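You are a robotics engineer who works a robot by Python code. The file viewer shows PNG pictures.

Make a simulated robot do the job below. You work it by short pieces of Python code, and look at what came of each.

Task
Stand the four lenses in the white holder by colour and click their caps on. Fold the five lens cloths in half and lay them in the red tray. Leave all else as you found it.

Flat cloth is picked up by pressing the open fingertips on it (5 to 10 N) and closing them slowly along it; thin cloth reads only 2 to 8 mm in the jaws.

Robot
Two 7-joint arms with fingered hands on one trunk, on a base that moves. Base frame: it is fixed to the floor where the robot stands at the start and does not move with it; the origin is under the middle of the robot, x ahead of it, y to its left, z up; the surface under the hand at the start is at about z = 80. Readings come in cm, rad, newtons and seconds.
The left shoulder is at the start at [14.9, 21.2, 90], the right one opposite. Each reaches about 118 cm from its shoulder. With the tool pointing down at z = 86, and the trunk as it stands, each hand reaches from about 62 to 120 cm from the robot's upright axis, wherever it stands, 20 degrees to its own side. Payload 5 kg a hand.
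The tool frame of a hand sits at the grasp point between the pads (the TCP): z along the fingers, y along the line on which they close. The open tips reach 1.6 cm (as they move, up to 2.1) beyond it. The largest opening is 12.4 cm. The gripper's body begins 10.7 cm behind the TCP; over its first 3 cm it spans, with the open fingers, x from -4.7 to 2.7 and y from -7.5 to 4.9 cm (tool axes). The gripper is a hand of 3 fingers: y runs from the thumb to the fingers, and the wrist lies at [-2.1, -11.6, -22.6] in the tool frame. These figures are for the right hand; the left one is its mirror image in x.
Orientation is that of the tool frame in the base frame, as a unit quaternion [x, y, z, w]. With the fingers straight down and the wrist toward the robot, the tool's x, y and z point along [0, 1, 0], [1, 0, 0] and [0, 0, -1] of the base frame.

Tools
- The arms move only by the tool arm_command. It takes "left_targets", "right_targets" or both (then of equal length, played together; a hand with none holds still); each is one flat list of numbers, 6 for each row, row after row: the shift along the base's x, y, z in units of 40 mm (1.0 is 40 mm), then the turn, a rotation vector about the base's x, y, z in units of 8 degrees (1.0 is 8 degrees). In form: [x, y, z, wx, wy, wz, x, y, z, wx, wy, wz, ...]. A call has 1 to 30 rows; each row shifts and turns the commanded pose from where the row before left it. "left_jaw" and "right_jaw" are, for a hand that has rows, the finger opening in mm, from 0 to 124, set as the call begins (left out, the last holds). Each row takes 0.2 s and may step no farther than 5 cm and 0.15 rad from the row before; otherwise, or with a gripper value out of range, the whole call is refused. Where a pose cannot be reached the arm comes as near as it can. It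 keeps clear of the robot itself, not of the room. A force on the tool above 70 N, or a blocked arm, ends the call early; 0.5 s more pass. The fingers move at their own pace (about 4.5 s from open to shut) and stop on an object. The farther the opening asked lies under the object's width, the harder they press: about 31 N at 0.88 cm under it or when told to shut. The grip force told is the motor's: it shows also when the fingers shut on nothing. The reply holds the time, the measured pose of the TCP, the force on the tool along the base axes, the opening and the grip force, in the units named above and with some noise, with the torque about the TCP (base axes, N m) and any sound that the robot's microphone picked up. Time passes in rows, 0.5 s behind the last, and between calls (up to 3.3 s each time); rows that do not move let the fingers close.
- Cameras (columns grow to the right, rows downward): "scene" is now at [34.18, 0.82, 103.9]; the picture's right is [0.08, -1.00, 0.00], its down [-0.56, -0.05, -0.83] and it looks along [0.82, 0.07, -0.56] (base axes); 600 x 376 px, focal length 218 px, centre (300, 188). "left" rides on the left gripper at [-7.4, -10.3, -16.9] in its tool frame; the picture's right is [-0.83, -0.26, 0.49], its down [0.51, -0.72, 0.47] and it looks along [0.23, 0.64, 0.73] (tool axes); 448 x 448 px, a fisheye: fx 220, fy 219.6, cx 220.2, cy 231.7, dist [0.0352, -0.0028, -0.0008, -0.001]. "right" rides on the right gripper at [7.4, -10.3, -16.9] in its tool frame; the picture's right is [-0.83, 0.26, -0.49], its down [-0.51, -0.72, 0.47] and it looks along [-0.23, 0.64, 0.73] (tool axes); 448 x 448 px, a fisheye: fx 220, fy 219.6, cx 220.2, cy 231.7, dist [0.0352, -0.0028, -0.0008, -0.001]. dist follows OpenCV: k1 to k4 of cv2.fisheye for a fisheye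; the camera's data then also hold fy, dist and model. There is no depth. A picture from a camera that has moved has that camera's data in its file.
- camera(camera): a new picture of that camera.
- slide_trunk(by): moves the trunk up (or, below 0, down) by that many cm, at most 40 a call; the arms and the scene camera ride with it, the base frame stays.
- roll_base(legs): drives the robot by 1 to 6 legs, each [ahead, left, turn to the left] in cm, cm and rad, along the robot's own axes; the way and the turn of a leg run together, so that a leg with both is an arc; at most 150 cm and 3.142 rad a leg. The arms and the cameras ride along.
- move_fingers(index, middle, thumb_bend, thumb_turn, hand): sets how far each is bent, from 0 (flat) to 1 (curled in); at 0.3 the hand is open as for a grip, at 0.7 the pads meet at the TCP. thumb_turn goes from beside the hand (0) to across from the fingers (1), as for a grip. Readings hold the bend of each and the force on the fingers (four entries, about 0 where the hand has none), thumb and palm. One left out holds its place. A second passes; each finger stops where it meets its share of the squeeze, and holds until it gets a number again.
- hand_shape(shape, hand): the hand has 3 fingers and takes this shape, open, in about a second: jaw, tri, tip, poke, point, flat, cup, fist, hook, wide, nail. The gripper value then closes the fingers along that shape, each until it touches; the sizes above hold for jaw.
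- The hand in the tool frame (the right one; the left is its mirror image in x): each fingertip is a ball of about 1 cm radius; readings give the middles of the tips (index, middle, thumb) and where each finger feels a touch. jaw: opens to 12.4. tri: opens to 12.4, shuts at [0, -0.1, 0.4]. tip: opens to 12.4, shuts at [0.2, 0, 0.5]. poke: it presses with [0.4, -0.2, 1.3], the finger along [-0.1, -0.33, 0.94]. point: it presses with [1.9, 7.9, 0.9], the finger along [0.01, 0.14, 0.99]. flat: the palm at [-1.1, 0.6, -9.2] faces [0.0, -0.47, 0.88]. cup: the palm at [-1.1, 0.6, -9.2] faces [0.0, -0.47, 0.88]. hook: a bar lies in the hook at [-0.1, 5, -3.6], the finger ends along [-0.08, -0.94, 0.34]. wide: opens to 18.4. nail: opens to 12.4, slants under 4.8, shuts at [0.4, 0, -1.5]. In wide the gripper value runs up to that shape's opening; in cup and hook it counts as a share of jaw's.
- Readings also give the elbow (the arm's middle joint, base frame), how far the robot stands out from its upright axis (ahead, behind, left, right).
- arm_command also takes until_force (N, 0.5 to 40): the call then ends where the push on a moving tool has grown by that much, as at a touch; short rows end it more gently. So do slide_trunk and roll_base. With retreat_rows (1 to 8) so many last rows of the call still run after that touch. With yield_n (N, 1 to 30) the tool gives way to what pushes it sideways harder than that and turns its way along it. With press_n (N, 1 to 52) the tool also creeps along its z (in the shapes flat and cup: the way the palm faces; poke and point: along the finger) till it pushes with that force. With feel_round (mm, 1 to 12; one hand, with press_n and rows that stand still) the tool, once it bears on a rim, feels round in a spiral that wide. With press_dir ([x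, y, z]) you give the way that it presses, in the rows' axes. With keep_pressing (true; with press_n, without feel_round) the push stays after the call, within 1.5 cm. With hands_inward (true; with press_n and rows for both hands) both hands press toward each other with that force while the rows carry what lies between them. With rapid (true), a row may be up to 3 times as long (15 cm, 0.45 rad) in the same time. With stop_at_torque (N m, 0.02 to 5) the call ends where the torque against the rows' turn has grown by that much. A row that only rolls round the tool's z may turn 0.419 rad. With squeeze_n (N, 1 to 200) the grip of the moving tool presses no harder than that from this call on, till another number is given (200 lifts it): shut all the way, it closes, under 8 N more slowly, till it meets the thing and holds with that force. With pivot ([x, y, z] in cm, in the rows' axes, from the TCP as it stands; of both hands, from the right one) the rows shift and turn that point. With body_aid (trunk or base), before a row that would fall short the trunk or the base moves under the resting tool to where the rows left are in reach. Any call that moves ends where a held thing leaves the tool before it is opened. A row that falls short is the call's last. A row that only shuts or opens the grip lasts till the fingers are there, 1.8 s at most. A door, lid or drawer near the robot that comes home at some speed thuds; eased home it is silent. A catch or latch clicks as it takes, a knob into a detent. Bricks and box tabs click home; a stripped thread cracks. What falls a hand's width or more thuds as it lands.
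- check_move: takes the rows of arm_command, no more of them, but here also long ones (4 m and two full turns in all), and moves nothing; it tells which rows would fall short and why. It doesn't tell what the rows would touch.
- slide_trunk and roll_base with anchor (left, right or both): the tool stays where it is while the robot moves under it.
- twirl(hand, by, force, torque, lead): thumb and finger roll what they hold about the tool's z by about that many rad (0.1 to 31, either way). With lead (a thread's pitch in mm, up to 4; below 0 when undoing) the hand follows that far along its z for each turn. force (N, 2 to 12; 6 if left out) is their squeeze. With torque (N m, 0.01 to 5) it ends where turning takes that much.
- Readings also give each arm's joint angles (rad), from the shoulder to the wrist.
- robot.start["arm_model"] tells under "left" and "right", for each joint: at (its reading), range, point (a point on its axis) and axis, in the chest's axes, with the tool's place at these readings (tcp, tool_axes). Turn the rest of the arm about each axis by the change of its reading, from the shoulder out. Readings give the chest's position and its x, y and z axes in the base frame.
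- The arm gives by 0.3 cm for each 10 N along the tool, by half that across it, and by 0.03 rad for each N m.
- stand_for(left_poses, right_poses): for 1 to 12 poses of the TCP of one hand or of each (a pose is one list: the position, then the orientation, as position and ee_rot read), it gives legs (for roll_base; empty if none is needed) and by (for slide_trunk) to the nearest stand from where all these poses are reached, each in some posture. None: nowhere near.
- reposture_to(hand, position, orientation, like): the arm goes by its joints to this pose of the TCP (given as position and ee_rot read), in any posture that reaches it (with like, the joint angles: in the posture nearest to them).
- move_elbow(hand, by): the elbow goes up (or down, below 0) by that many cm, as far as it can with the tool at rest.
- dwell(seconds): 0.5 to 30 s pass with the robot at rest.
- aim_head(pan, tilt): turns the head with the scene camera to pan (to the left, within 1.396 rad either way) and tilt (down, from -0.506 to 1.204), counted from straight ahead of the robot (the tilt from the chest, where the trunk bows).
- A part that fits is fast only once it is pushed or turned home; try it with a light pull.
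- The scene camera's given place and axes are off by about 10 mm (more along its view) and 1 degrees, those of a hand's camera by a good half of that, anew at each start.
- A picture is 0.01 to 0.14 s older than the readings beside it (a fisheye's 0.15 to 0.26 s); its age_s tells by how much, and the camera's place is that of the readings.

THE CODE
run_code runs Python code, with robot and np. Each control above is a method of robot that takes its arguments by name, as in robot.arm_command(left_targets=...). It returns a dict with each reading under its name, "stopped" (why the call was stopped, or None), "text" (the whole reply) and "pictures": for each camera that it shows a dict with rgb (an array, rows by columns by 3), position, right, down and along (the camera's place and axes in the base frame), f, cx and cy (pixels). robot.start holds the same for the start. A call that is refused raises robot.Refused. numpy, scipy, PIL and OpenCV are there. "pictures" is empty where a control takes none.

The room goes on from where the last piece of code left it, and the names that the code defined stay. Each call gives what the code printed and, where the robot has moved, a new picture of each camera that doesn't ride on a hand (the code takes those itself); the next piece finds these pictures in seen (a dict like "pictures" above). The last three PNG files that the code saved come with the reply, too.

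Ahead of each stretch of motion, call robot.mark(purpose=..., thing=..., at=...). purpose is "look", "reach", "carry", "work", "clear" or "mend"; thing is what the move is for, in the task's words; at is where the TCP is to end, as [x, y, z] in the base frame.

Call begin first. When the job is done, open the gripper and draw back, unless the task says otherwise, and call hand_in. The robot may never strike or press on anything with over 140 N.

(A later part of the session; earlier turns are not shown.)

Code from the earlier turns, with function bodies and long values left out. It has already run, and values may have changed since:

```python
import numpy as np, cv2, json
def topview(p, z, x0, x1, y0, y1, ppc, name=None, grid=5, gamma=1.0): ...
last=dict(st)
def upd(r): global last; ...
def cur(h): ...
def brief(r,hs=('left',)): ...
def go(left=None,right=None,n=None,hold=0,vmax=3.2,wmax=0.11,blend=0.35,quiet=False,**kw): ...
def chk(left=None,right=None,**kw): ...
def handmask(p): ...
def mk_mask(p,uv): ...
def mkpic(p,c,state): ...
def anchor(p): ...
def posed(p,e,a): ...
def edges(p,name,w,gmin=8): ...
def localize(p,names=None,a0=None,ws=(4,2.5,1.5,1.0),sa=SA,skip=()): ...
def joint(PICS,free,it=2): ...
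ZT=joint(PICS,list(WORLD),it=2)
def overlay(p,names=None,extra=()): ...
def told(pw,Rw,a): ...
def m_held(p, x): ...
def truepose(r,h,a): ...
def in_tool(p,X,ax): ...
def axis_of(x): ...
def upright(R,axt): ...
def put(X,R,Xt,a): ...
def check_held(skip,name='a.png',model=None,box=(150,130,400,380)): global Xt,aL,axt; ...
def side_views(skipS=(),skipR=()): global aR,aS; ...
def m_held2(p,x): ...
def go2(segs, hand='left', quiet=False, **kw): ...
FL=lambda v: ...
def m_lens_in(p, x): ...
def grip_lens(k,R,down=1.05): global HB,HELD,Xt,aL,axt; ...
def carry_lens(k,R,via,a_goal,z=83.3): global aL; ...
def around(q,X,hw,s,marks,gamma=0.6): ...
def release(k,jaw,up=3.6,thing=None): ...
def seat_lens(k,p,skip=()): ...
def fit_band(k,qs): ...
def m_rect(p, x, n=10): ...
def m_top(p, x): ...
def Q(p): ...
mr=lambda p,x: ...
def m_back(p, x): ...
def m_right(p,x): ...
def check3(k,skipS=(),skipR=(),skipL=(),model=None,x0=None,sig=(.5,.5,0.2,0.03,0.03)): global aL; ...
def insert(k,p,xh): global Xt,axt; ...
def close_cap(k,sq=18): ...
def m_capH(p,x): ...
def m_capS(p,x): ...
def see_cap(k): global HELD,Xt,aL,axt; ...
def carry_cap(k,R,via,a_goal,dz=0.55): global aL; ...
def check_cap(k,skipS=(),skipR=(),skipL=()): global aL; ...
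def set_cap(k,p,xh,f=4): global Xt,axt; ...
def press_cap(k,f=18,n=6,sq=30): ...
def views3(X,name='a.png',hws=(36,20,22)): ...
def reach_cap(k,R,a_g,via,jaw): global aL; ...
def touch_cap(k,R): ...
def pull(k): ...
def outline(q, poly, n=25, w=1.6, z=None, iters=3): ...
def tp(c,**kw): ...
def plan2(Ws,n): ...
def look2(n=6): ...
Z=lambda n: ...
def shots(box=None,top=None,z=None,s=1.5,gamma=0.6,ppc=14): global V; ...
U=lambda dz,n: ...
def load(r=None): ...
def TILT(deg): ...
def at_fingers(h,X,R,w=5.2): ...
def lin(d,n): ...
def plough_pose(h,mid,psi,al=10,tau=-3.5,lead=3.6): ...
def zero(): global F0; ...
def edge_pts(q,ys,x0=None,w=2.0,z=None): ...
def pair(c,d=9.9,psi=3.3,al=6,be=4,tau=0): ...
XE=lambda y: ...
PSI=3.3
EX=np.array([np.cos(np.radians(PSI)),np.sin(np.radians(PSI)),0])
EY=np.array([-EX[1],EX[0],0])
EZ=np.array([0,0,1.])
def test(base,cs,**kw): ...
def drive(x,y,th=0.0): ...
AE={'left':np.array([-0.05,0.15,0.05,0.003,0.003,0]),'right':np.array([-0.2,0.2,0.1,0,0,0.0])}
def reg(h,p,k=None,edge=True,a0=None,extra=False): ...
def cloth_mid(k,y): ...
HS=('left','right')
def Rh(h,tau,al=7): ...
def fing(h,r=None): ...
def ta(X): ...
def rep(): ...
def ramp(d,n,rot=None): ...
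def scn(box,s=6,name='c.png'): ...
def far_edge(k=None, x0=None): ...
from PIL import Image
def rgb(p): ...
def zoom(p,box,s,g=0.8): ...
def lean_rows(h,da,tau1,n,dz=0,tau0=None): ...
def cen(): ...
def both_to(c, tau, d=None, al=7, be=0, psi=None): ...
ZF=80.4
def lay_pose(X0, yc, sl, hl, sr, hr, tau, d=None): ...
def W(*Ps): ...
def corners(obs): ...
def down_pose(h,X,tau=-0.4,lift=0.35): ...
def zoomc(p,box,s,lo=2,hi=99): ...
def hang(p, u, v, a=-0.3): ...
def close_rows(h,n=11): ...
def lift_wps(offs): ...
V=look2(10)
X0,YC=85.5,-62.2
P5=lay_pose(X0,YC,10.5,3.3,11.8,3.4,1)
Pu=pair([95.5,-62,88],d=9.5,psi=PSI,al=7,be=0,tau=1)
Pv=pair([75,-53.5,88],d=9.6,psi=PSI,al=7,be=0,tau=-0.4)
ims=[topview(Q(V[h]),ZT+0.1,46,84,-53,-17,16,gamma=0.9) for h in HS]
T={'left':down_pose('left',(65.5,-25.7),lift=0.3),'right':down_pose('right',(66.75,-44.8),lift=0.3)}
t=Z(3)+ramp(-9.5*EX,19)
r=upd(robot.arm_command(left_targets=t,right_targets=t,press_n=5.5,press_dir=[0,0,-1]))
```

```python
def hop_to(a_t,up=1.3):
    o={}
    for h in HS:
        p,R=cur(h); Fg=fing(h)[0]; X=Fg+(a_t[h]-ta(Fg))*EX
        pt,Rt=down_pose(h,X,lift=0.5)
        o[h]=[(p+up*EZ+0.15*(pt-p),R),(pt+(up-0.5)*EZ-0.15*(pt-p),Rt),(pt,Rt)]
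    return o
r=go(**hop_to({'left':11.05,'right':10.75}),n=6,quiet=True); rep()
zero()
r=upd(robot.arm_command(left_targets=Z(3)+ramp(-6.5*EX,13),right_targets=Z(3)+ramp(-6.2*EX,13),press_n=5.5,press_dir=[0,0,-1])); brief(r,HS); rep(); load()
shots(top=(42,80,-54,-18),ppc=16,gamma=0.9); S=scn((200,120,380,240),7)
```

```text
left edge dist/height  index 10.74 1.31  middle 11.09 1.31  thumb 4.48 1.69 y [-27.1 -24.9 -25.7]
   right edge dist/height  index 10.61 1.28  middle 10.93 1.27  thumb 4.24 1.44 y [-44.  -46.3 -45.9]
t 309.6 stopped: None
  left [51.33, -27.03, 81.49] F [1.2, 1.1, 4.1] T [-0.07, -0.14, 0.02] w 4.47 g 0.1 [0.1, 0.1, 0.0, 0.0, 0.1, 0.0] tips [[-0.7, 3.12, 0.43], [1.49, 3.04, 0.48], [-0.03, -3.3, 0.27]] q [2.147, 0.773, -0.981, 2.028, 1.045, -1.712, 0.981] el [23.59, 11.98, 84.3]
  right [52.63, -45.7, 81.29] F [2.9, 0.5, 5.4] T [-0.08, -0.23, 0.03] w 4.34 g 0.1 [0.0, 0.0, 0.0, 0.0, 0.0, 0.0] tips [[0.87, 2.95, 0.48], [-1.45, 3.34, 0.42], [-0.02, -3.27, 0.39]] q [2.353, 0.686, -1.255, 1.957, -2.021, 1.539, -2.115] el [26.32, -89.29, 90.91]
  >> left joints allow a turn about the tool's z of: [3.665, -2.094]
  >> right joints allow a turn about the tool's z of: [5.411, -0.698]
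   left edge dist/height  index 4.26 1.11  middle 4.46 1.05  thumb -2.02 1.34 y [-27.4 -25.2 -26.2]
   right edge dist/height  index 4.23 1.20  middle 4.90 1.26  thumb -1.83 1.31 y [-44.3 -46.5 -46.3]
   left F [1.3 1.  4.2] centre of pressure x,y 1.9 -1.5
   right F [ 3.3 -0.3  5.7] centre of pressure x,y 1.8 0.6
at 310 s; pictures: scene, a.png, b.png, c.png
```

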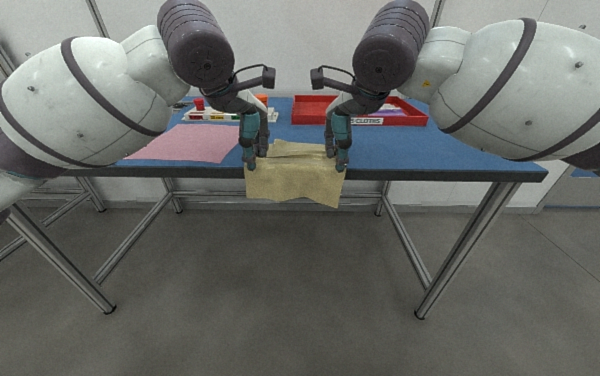

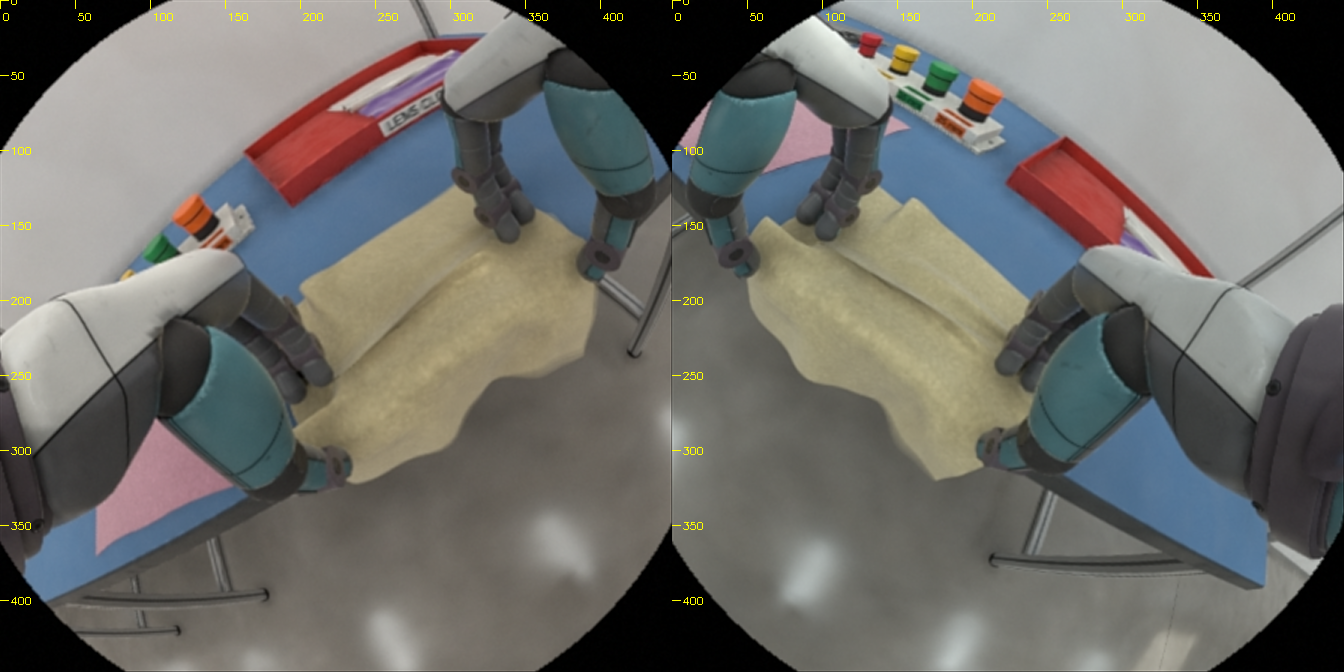

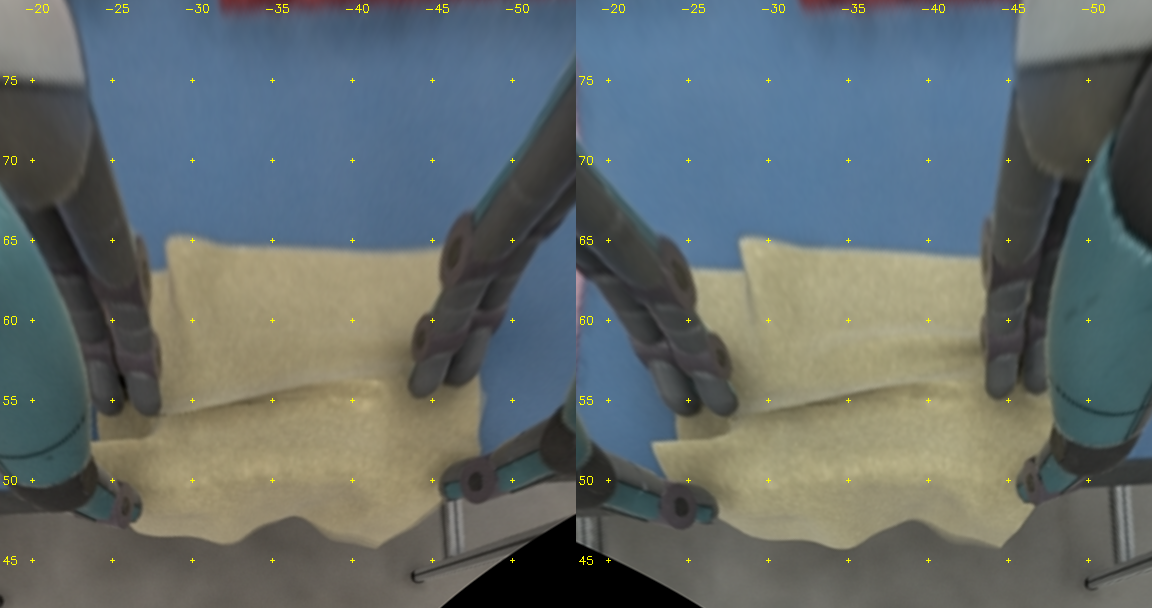

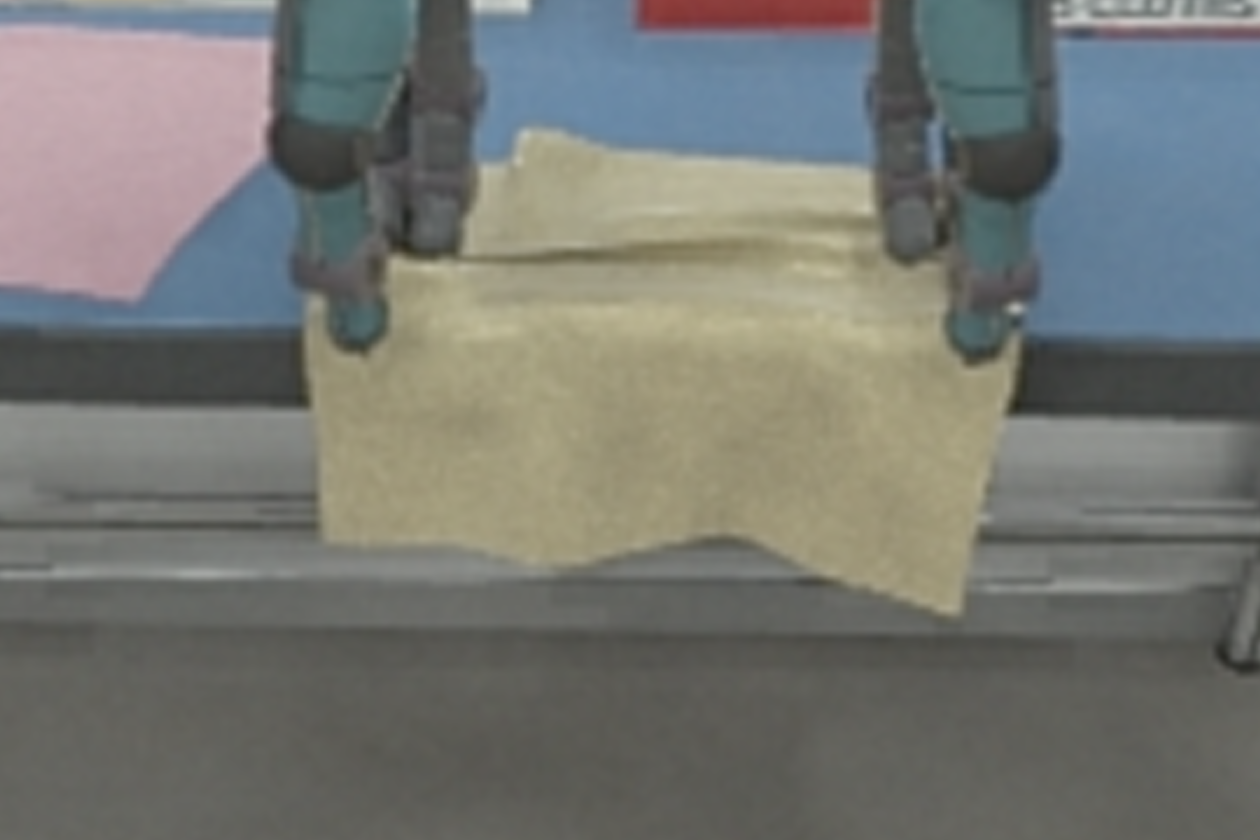

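```python
a={'left_targets':lean_rows('left',3.95-ta(fing('left')[0]),30,9,dz=2.55),'right_targets':lean_rows('right',4.35-ta(fing('right')[0]),30,9,dz=-0.03)}
r=upd(robot.arm_command(**a)); rep(); load()
zero()
dz=fing('left')[0][2]-(ZT+1.2)
r=upd(robot.arm_command(left_targets=Z(5)+ramp(-dz*EZ,7),press_n=4,press_dir=[float(v) for v in EX])); brief(r,HS); rep(); load()
shots(); S=scn((200,120,380,240),7)
```

```text
left edge dist/height  index 3.85 3.29  middle 4.17 3.30  thumb -1.69 0.34 y [-27.6 -25.1 -26.2]
   right edge dist/height  index 4.10 1.05  middle 4.36 1.12  thumb -1.62 -2.12 y [-44.2 -46.7 -46.3]
   left F [0.1 0.1 0.3] centre of pressure x,y -10.3 -0.3
   right F [-2.  -1.8  3.8] centre of pressure x,y 1.8 3.6
t 316.2 stopped: None
  left [51.38, -27.1, 80.33] F [-6.4, 0.5, 4.6] T [-0.02, 0.21, -0.02] w 4.5 g 0.1 [0.1, 0.0, 0.0, 0.0, 0.0, 0.1] tips [[-0.81, 3.09, 0.52], [1.55, 3.12, 0.61], [0.06, -3.31, 0.3]] q [2.009, 0.881, -1.059, 2.318, 0.449, -1.522, 1.127] el [19.11, 15.59, 80.41]
  right [52.27, -45.64, 79.53] F [-3.6, -0.7, 2.3] T [0.01, -0.17, -0.03] w 4.39 g 0.1 [0.1, 0.0, 0.0, 0.0, 0.0, 0.1] tips [[0.91, 3.24, 0.46], [-1.49, 3.16, 0.51], [-0.07, -3.32, 0.4]] q [2.231, 0.789, -1.337, 2.255, -2.662, 1.408, -1.897] el [23.0, -93.12, 86.19]
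  >> left joints allow a turn about the tool's z of: [4.363, -1.571]
   left edge dist/height  index 4.15 1.43  middle 4.46 1.51  thumb -1.39 -1.47 y [-27.5 -25.2 -26.2]
   right edge dist/height  index 3.99 1.05  middle 4.20 1.11  thumb -1.62 -2.02 y [-44.2 -46.6 -46.3]
   left F [-6.4  0.3  4.4] centre of pressure x,y -2.5 -0.1
   right F [-1.2  0.3 -1.2] centre of pressure x,y 13.4 1.2
at 317 s; pictures: scene, a.png, c.png
```

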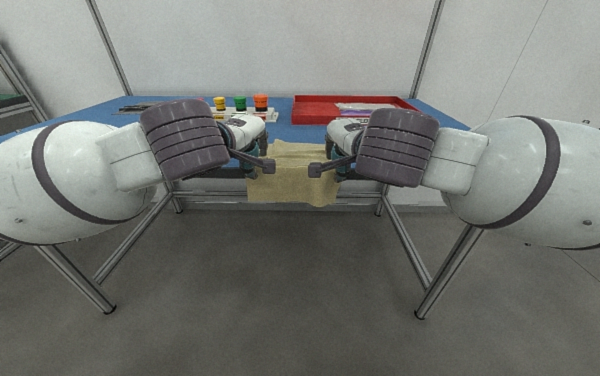

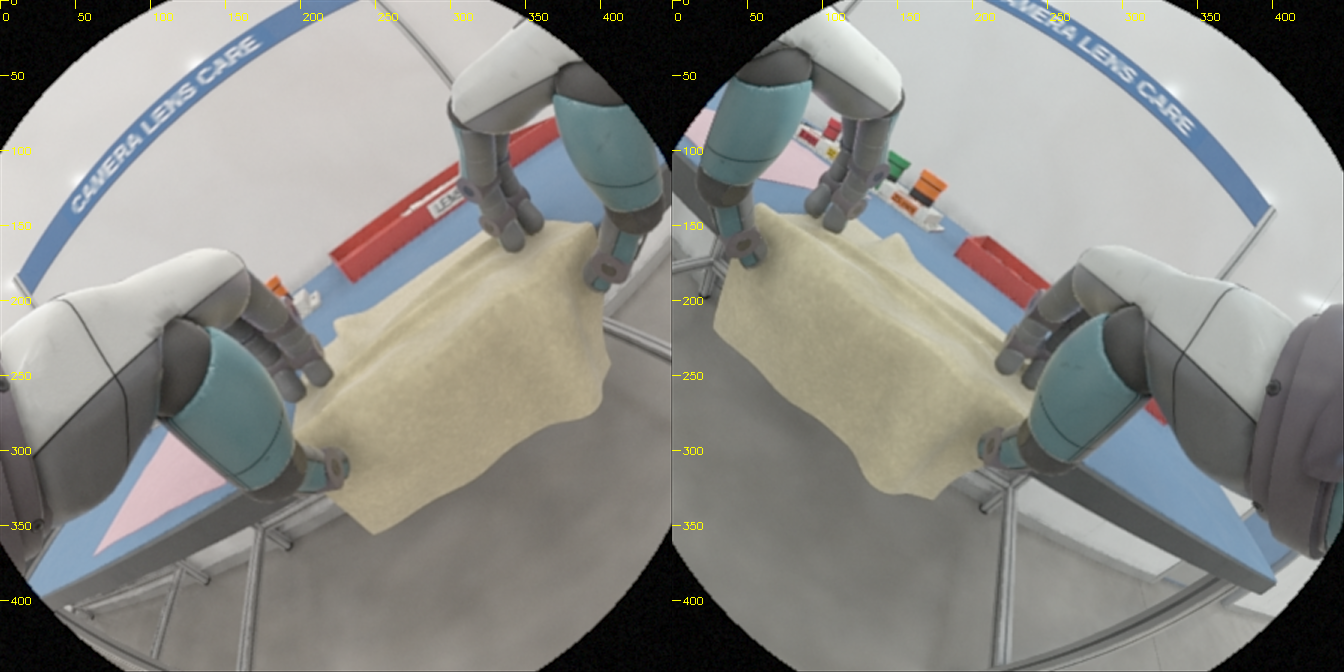

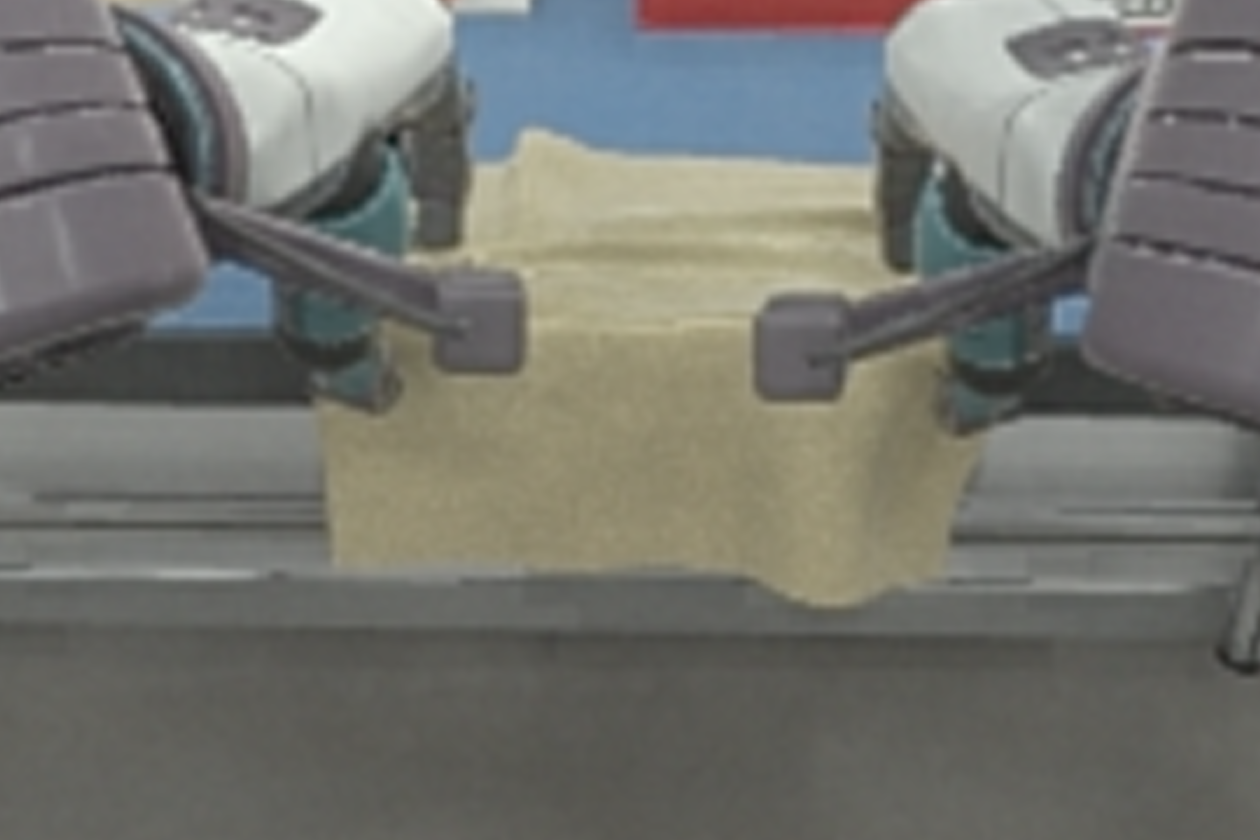

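```python
for u,v in((335,568),(600,572),(945,580)):
    X=hang(S,200+u/7,120+v/7); print(X.round(1),'hang',round(ZT-X[2],1))
r=upd(robot.arm_command(left_targets=ramp(-0.35*EZ,2))); rep(); print(last['left_wrist_force'])
def close_rows(h,n=11,bias=(0,0)):
    Fg,Th=fing(h); Ma=(ta(Fg)+ta(Th))/2; Mz=(Fg[2]+Th[2])/2-ZT
    d=(-0.5-Ma+bias[0])*EX+(0.62-Mz+bias[1])*EZ; print(h,'shift',round(-0.5-Ma,2),round(0.62-Mz,2))
    return Z(1)+ramp(d,n)+Z(2)
r=upd(robot.arm_command(left_targets=close_rows('left',bias=(-0.1,0.15)),right_targets=close_rows('right'),left_jaw=0,right_jaw=0,squeeze_n=12)); brief(r,HS); rep()
shots()
```

```text
[ 49.6 -23.8  69.6] hang 10.5
[ 50.2 -33.7  69.6] hang 10.5
[ 50.9 -46.5  69.4] hang 10.6
   left edge dist/height  index 4.11 0.97  middle 4.42 1.06  thumb -1.36 -2.05 y [-27.5 -25.1 -26.2]
   right edge dist/height  index 4.01 1.02  middle 4.37 1.10  thumb -1.59 -1.97 y [-44.2 -46.7 -46.1]
[-5.9, 0.6, 3.5]
left shift -1.96 1.14
right shift -1.8 1.08
t 321.7 stopped: None
  left [49.57, -27.13, 80.94] F [-0.2, -0.1, 0.1] T [-0.03, 0.04, -0.02] w 0.83 g 12.0 [0.1, 0.0, 0.0, 0.0, 0.0, 0.0] tips [[-0.88, 0.67, 0.31], [1.47, 0.67, 0.3], [-0.1, -1.31, 0.19]] q [2.009, 0.887, -1.042, 2.363, 0.457, -1.56, 1.136] el [18.9, 15.8, 80.51]
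  right [50.59, -45.75, 80.5] F [-1.5, 1.3, 2.8] T [0.05, -0.14, -0.05] w 1.09 g 12.1 [1.5, 0.0, 0.0, 0.0, 0.0, 0.0] tips [[0.77, 1.01, 0.45], [-1.66, 1.12, 0.31], [0.17, -1.02, 0.09]] q [2.243, 0.798, -1.321, 2.295, -2.642, 1.443, -1.888] el [22.79, -93.49, 86.69]
  >> left joints allow a turn about the tool's z of: [4.363, -0.524]
  >> right joints allow a turn about the tool's z of: [0.698, -0.873]
   left edge dist/height  index 0.14 1.03  middle 0.37 1.18  thumb -1.55 0.21 y [-27.5 -25.1 -26.5]
   right edge dist/height  index 0.39 0.95  middle 0.67 1.27  thumb -1.49 0.32 y [-44.8 -47.2 -45.8]
at 322 s; pictures: scene, a.png
```

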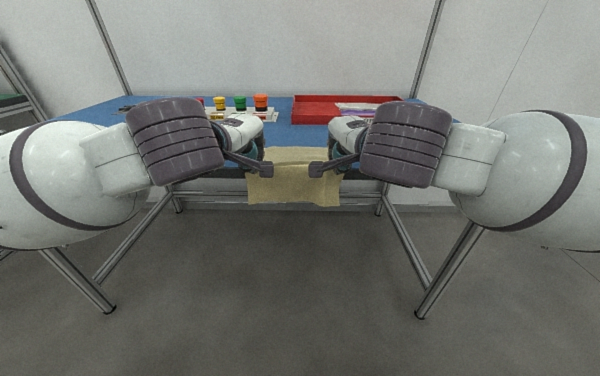

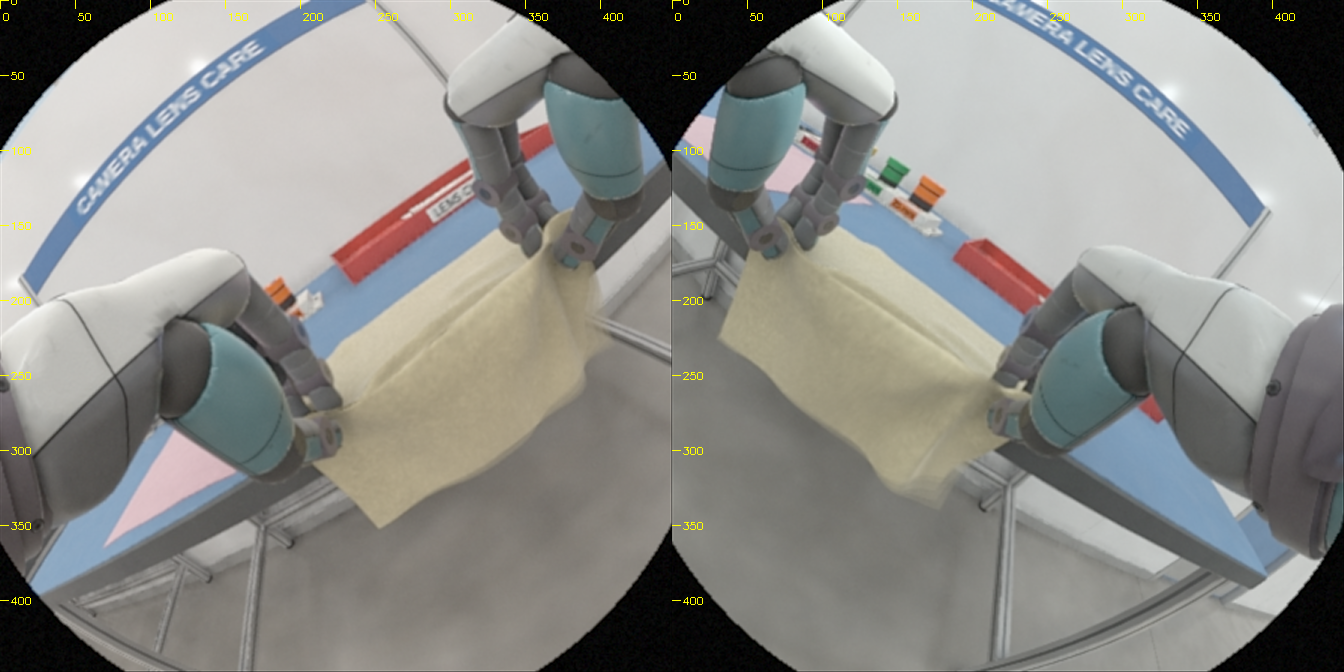

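```python
robot.mark(purpose='carry',thing='yellow lens cloth',at=[93.5,-43.8,83])
r=go(**lift_wps([(-0.3,0,4,24),(0.5,0,11,14),(9,-3.0,18,5),(24,-8.5,18,2)]),vmax=2.8,squeeze_n=16,hold=2)
shots(); S=scn((230,50,390,170),7)
```

```text
t 327.0 stopped: None
  left [73.97, -34.3, 99.0] F [0.1, -0.1, -0.7] T [-0.09, -0.07, -0.02] w 0.0 g 15.9 [0.0, 0.0, 0.0, 0.0, 0.1, 0.1] tips [[-0.89, 0.58, 0.55], [1.62, 0.37, 0.42], [-0.11, -1.44, 0.41]] q [2.475, 0.321, -1.012, 1.134, 0.969, -1.609, 0.592] el [33.4, -7.11, 97.28]
  right [75.1, -52.94, 98.36] F [-0.8, 0.7, -0.1] T [-0.02, -0.12, -0.03] w 0.21 g 16.2 [0.0, 0.1, 0.0, 0.0, 0.1, 0.0] tips [[0.87, 0.85, 0.48], [-1.59, 0.91, 0.43], [0.1, -1.07, 0.34]] q [2.55, 0.442, -1.189, 1.11, -1.932, 1.449, -2.705] el [30.81, -79.1, 99.79]
  >> left joints allow a turn about the tool's z of: [1.396, -1.396]
  >> right joints allow a turn about the tool's z of: [1.396, -0.175]
at 327 s; pictures: scene, a.png, c.png
```

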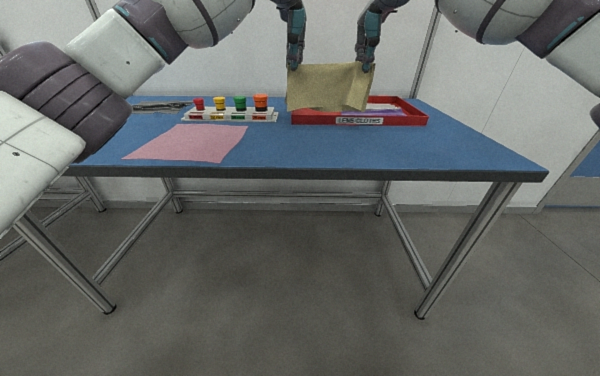

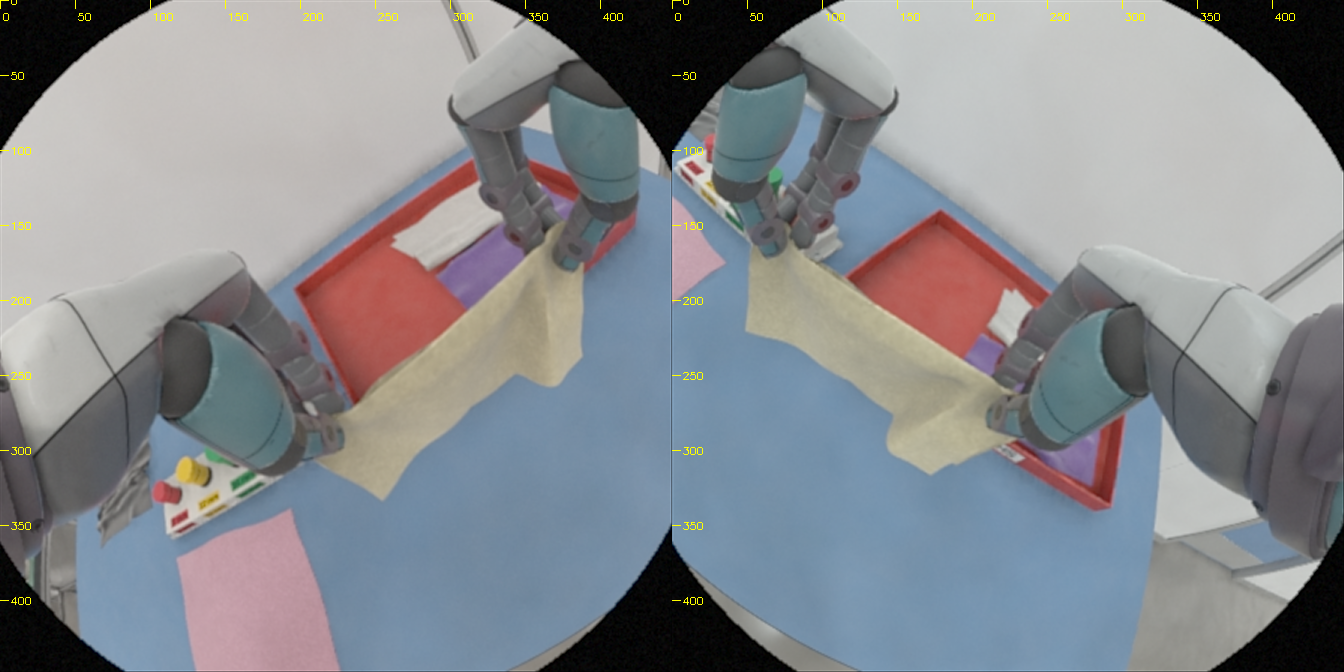

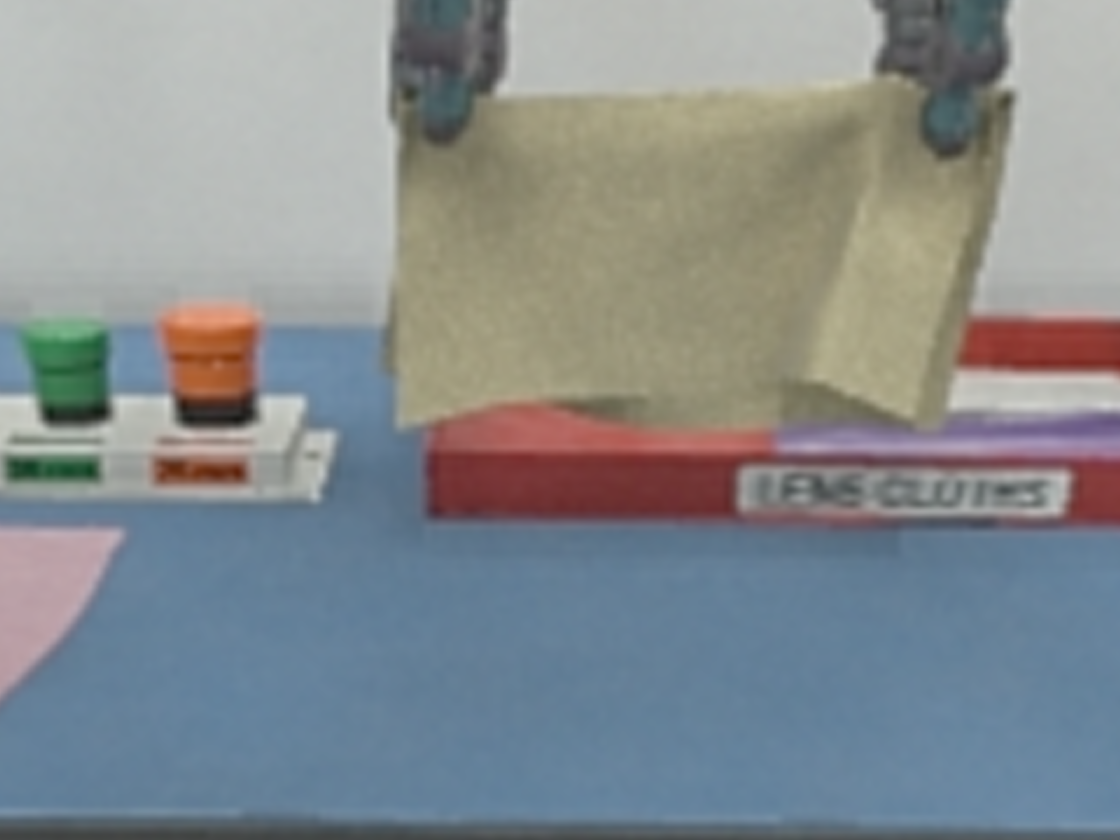

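```python
def flaps(S,box,s,pts):
    am=(AE['left'][:3]+AE['right'][:3])/2; c=cen()+am; a_c=ta(c)
    for n,(u,v) in pts.items():
        X=hang(S,box[0]+u/s,box[1]+v/s,a_c-(1.1 if 'thumb' in n else 0)); d=X-c; print(n,np.round([d@EY,d[2]],1))
flaps(S,(230,50),7,{'near-left':(397,430),'far-left':(385,372),'near-mid':(600,395),'far-mid':(680,428),'near-right':(915,428),'far-right':(945,428),'thumbL':(445,143),'thumbR':(948,157)})
r=drive(-15.5,-40.3)
shots(top=(76,116,-82,-24),z=ZT+3.5,ppc=12)
```

```text
near-left [ 11.8 -13. ]
far-left [ 12.2 -10.6]
near-mid [  3.  -11.4]
far-mid [ -0.6 -12.8]
near-right [-10.8 -12.7]
far-right [-12.1 -12.7]
thumbL [ 9.5 -1.7]
thumbR [-10.1  -2.1]
t 329.3 stopped: None
  left [85.45, -34.25, 99.04] F [-0.1, -0.2, -0.4] T [-0.07, -0.07, -0.02] w 0.0 g 15.7 [0.0, 0.0, 0.1, 0.1, 0.0, 0.0] tips [[-0.89, 0.58, 0.55], [1.62, 0.37, 0.42], [-0.11, -1.44, 0.41]] q [2.475, 0.321, -1.012, 1.134, 0.969, -1.609, 0.592] el [44.9, -7.09, 97.3]
  right [86.58, -52.86, 98.43] F [-0.3, 0.6, -0.2] T [-0.02, -0.06, 0.0] w 0.21 g 16.0 [0.0, 0.1, 0.0, 0.1, 0.0, 0.0] tips [[0.87, 0.85, 0.48], [-1.59, 0.91, 0.43], [0.1, -1.07, 0.34]] q [2.55, 0.442, -1.189, 1.11, -1.932, 1.449, -2.705] el [42.29, -79.0, 99.9]
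[-15.86, -40.33, -0.004] [109.0, 30.0, 43.0, 48.0]
at 330 s; pictures: scene, a.png, b.png
```

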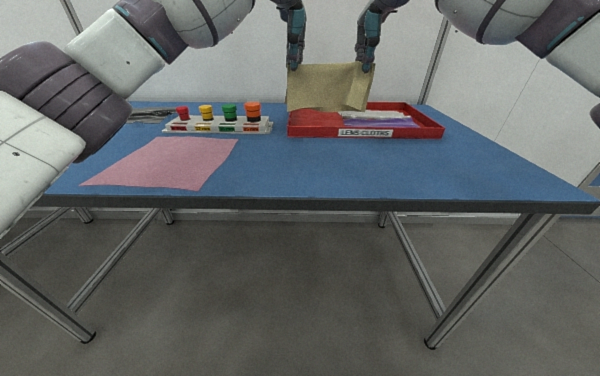

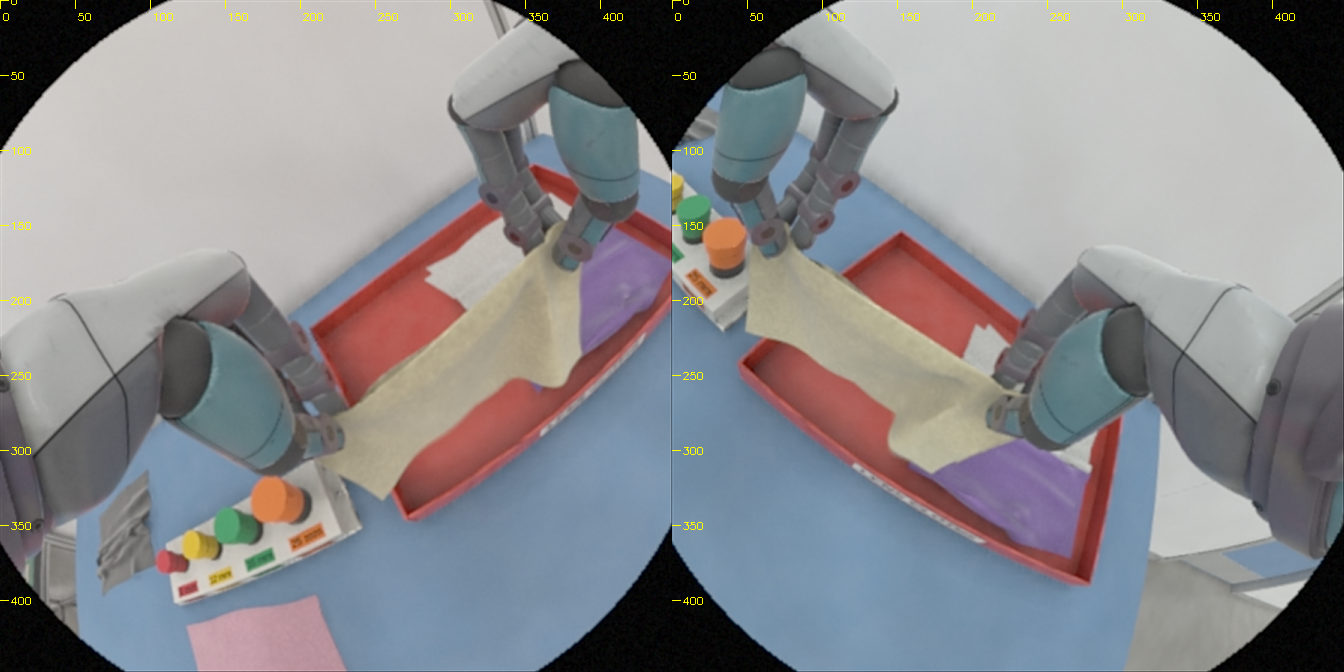

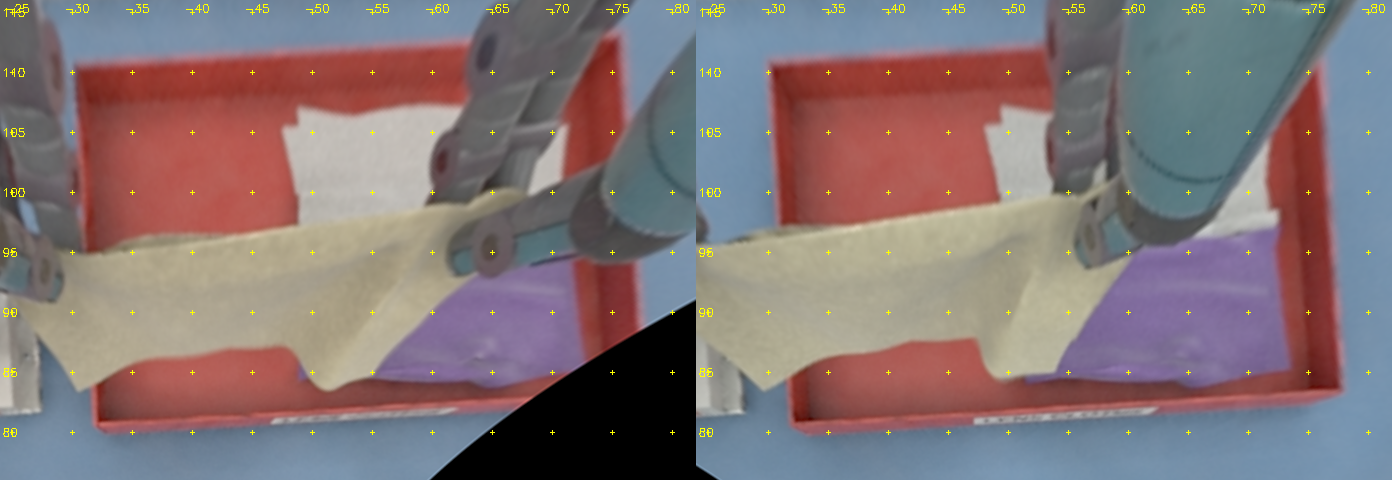

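```python
d0=np.linalg.norm(cur('left')[0]-cur('right')[0])/2-0.05
X0,YC=84.3,-45.7
P1=lay_pose(X0,YC,0,13.2,0,13.6,0); P2=lay_pose(X0,YC,1.6,10.7,1.9,11.2,-1)
Pm=lay_pose(X0,YC,6.0,7.0,6.0,7.7,-4); P4=lay_pose(X0,YC,10.2,2.7,10.2,3.6,-7)
chk(**W(P1,P2,Pm,P4),vmax=1.3,blend=0.3)
r=go(**W(P1,P2,Pm,P4),vmax=1.3,blend=0.3)
shots(top=(78,114,-66,-28),z=ZF+0.4,ppc=16); scn((270,80,410,160),8)
```

```text
18 rows: every row is in reach
left fingertips at the last pose, as now bent (base frame): [[94.4, -37.1, 82.4], [94.4, -34.6, 82.3], [92.6, -36.2, 82.7]]
right fingertips at the last pose, as now bent (base frame): [[95.7, -53.6, 82.9], [96.2, -56.1, 83.0], [93.9, -54.8, 83.3]]
t 334.9 stopped: None
  left [93.99, -36.18, 82.9] F [-0.1, -0.5, -0.2] T [-0.03, -0.05, 0.01] w 0.0 g 16.0 [0.0, 0.0, 0.0, 0.0, 0.0, 0.1] tips [[-0.89, 0.58, 0.55], [1.62, 0.37, 0.42], [-0.11, -1.44, 0.41]] q [2.382, 0.129, -1.04, 0.682, 0.956, -1.429, 0.41] el [46.79, -16.23, 93.11]
  right [95.13, -54.68, 83.55] F [-0.6, 1.0, -0.5] T [-0.05, -0.12, -0.03] w 0.21 g 15.8 [0.0, 0.0, 0.1, 0.1, 0.0, 0.0] tips [[0.87, 0.82, 0.5], [-1.59, 0.91, 0.43], [0.1, -1.07, 0.34]] q [2.452, 0.248, -1.23, 0.621, -1.892, 1.33, -2.974] el [45.6, -70.1, 95.79]
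  >> left joints allow a turn about the tool's z of: [0.524, -0.698]
  >> right joints allow a turn about the tool's z of: [0.873, 0.0]
at 335 s; pictures: scene, a.png, b.png, c.png
```

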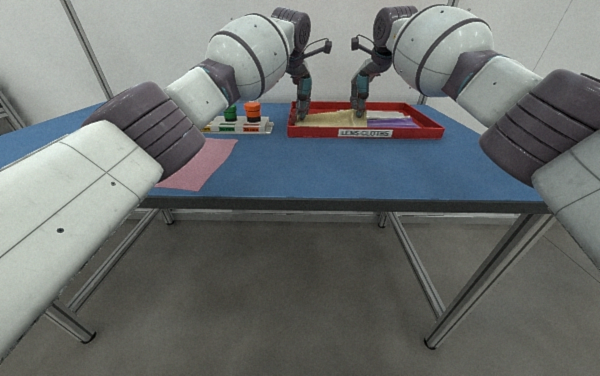

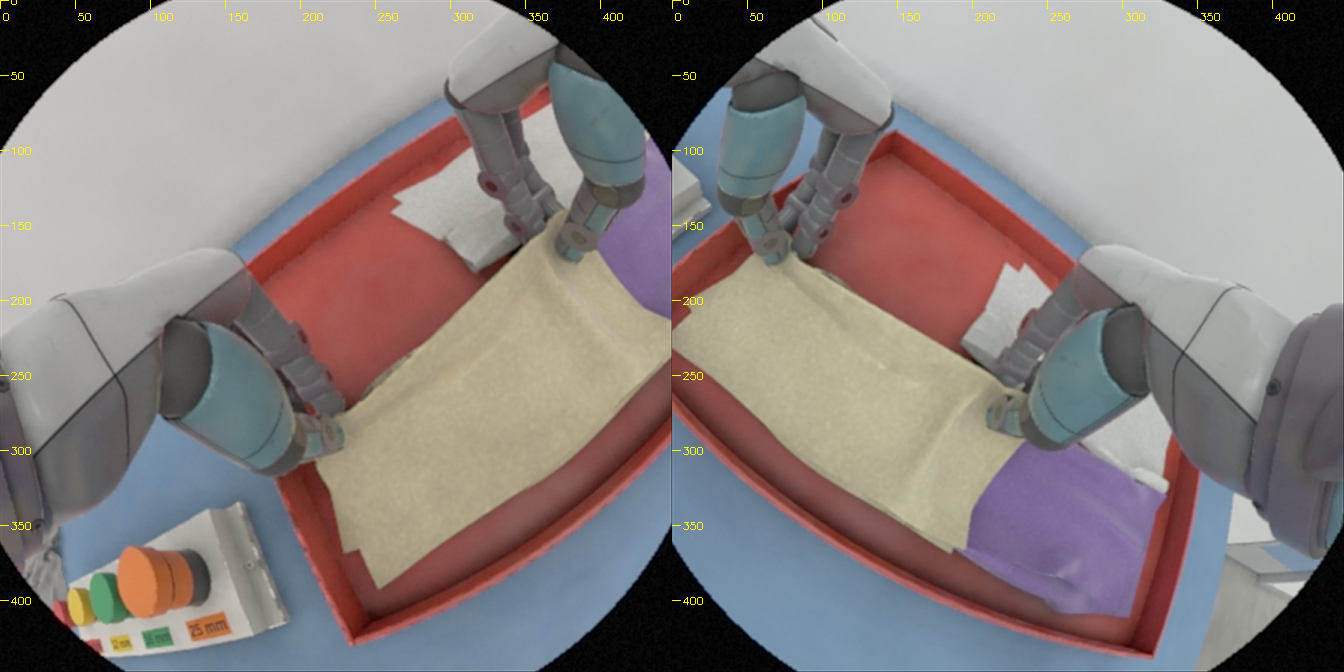

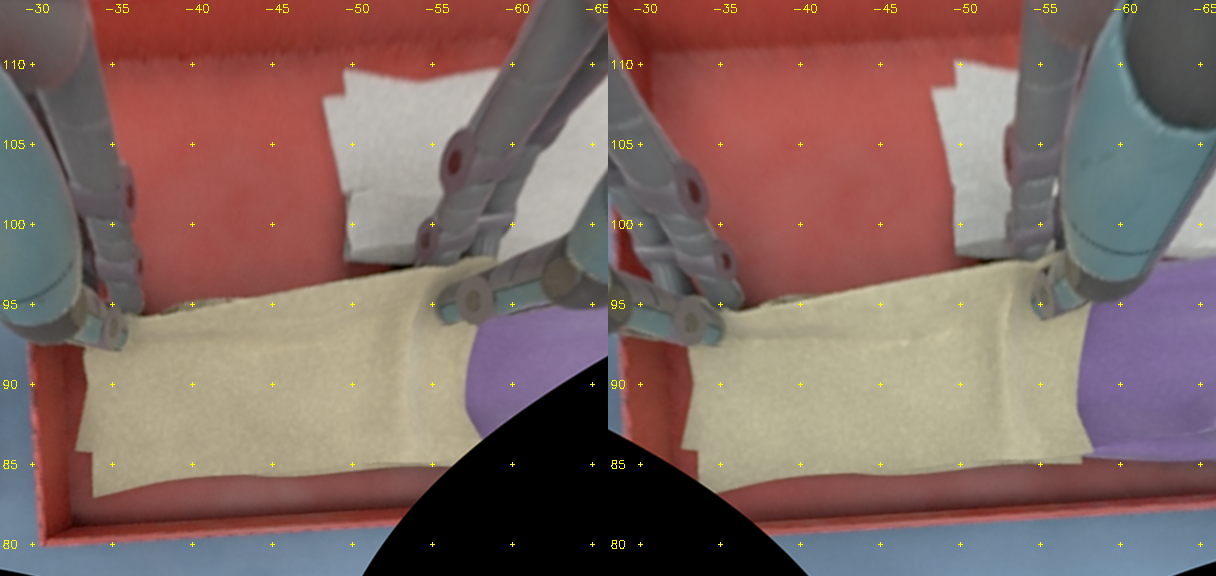

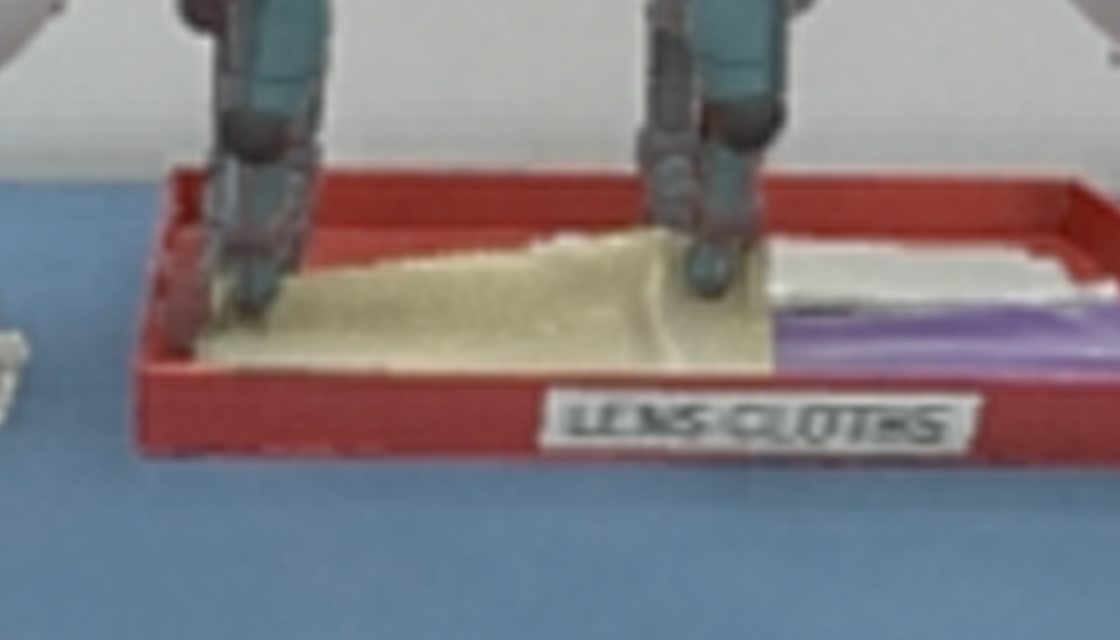

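```python
robot.mark(purpose='clear',thing='yellow lens cloth',at=[96.5,-45.3,83.8])
P5=lay_pose(X0,YC,12.2,3.2,12.1,4.1,1)
r=go(**W(P5),n=5,left_jaw=40,right_jaw=40)
shots(top=(78,114,-66,-28),z=ZF+0.4,ppc=16); scn((270,80,410,160),8)
```

```text
t 336.4 stopped: None
  left [95.96, -36.04, 83.54] F [0.4, 0.8, -0.6] T [-0.13, 0.02, -0.04] w 4.0 g 0.1 [0.0, 0.0, 0.0, 0.0, 0.0, 0.0] tips [[-0.81, 3.07, 0.45], [1.63, 3.07, 0.47], [0.06, -3.11, 0.26]] q [2.356, 0.171, -1.051, 0.78, 0.887, -1.333, 0.463] el [46.69, -14.3, 91.8]
  right [96.94, -54.54, 83.97] F [-0.3, -0.1, -0.3] T [0.03, -0.07, 0.01] w 4.03 g 0.0 [0.0, 0.1, 0.0, 0.0, 0.0, 0.1] tips [[0.91, 2.99, 0.53], [-1.65, 3.02, 0.46], [-0.03, -3.18, 0.3]] q [2.429, 0.302, -1.237, 0.744, -1.948, 1.215, -2.901] el [45.2, -72.6, 94.6]
  >> left joints allow a turn about the tool's z of: [0.698, -0.873]
  >> right joints allow a turn about the tool's z of: [1.047, 0.0]
at 336 s; pictures: scene, a.png, b.png, c.png
```

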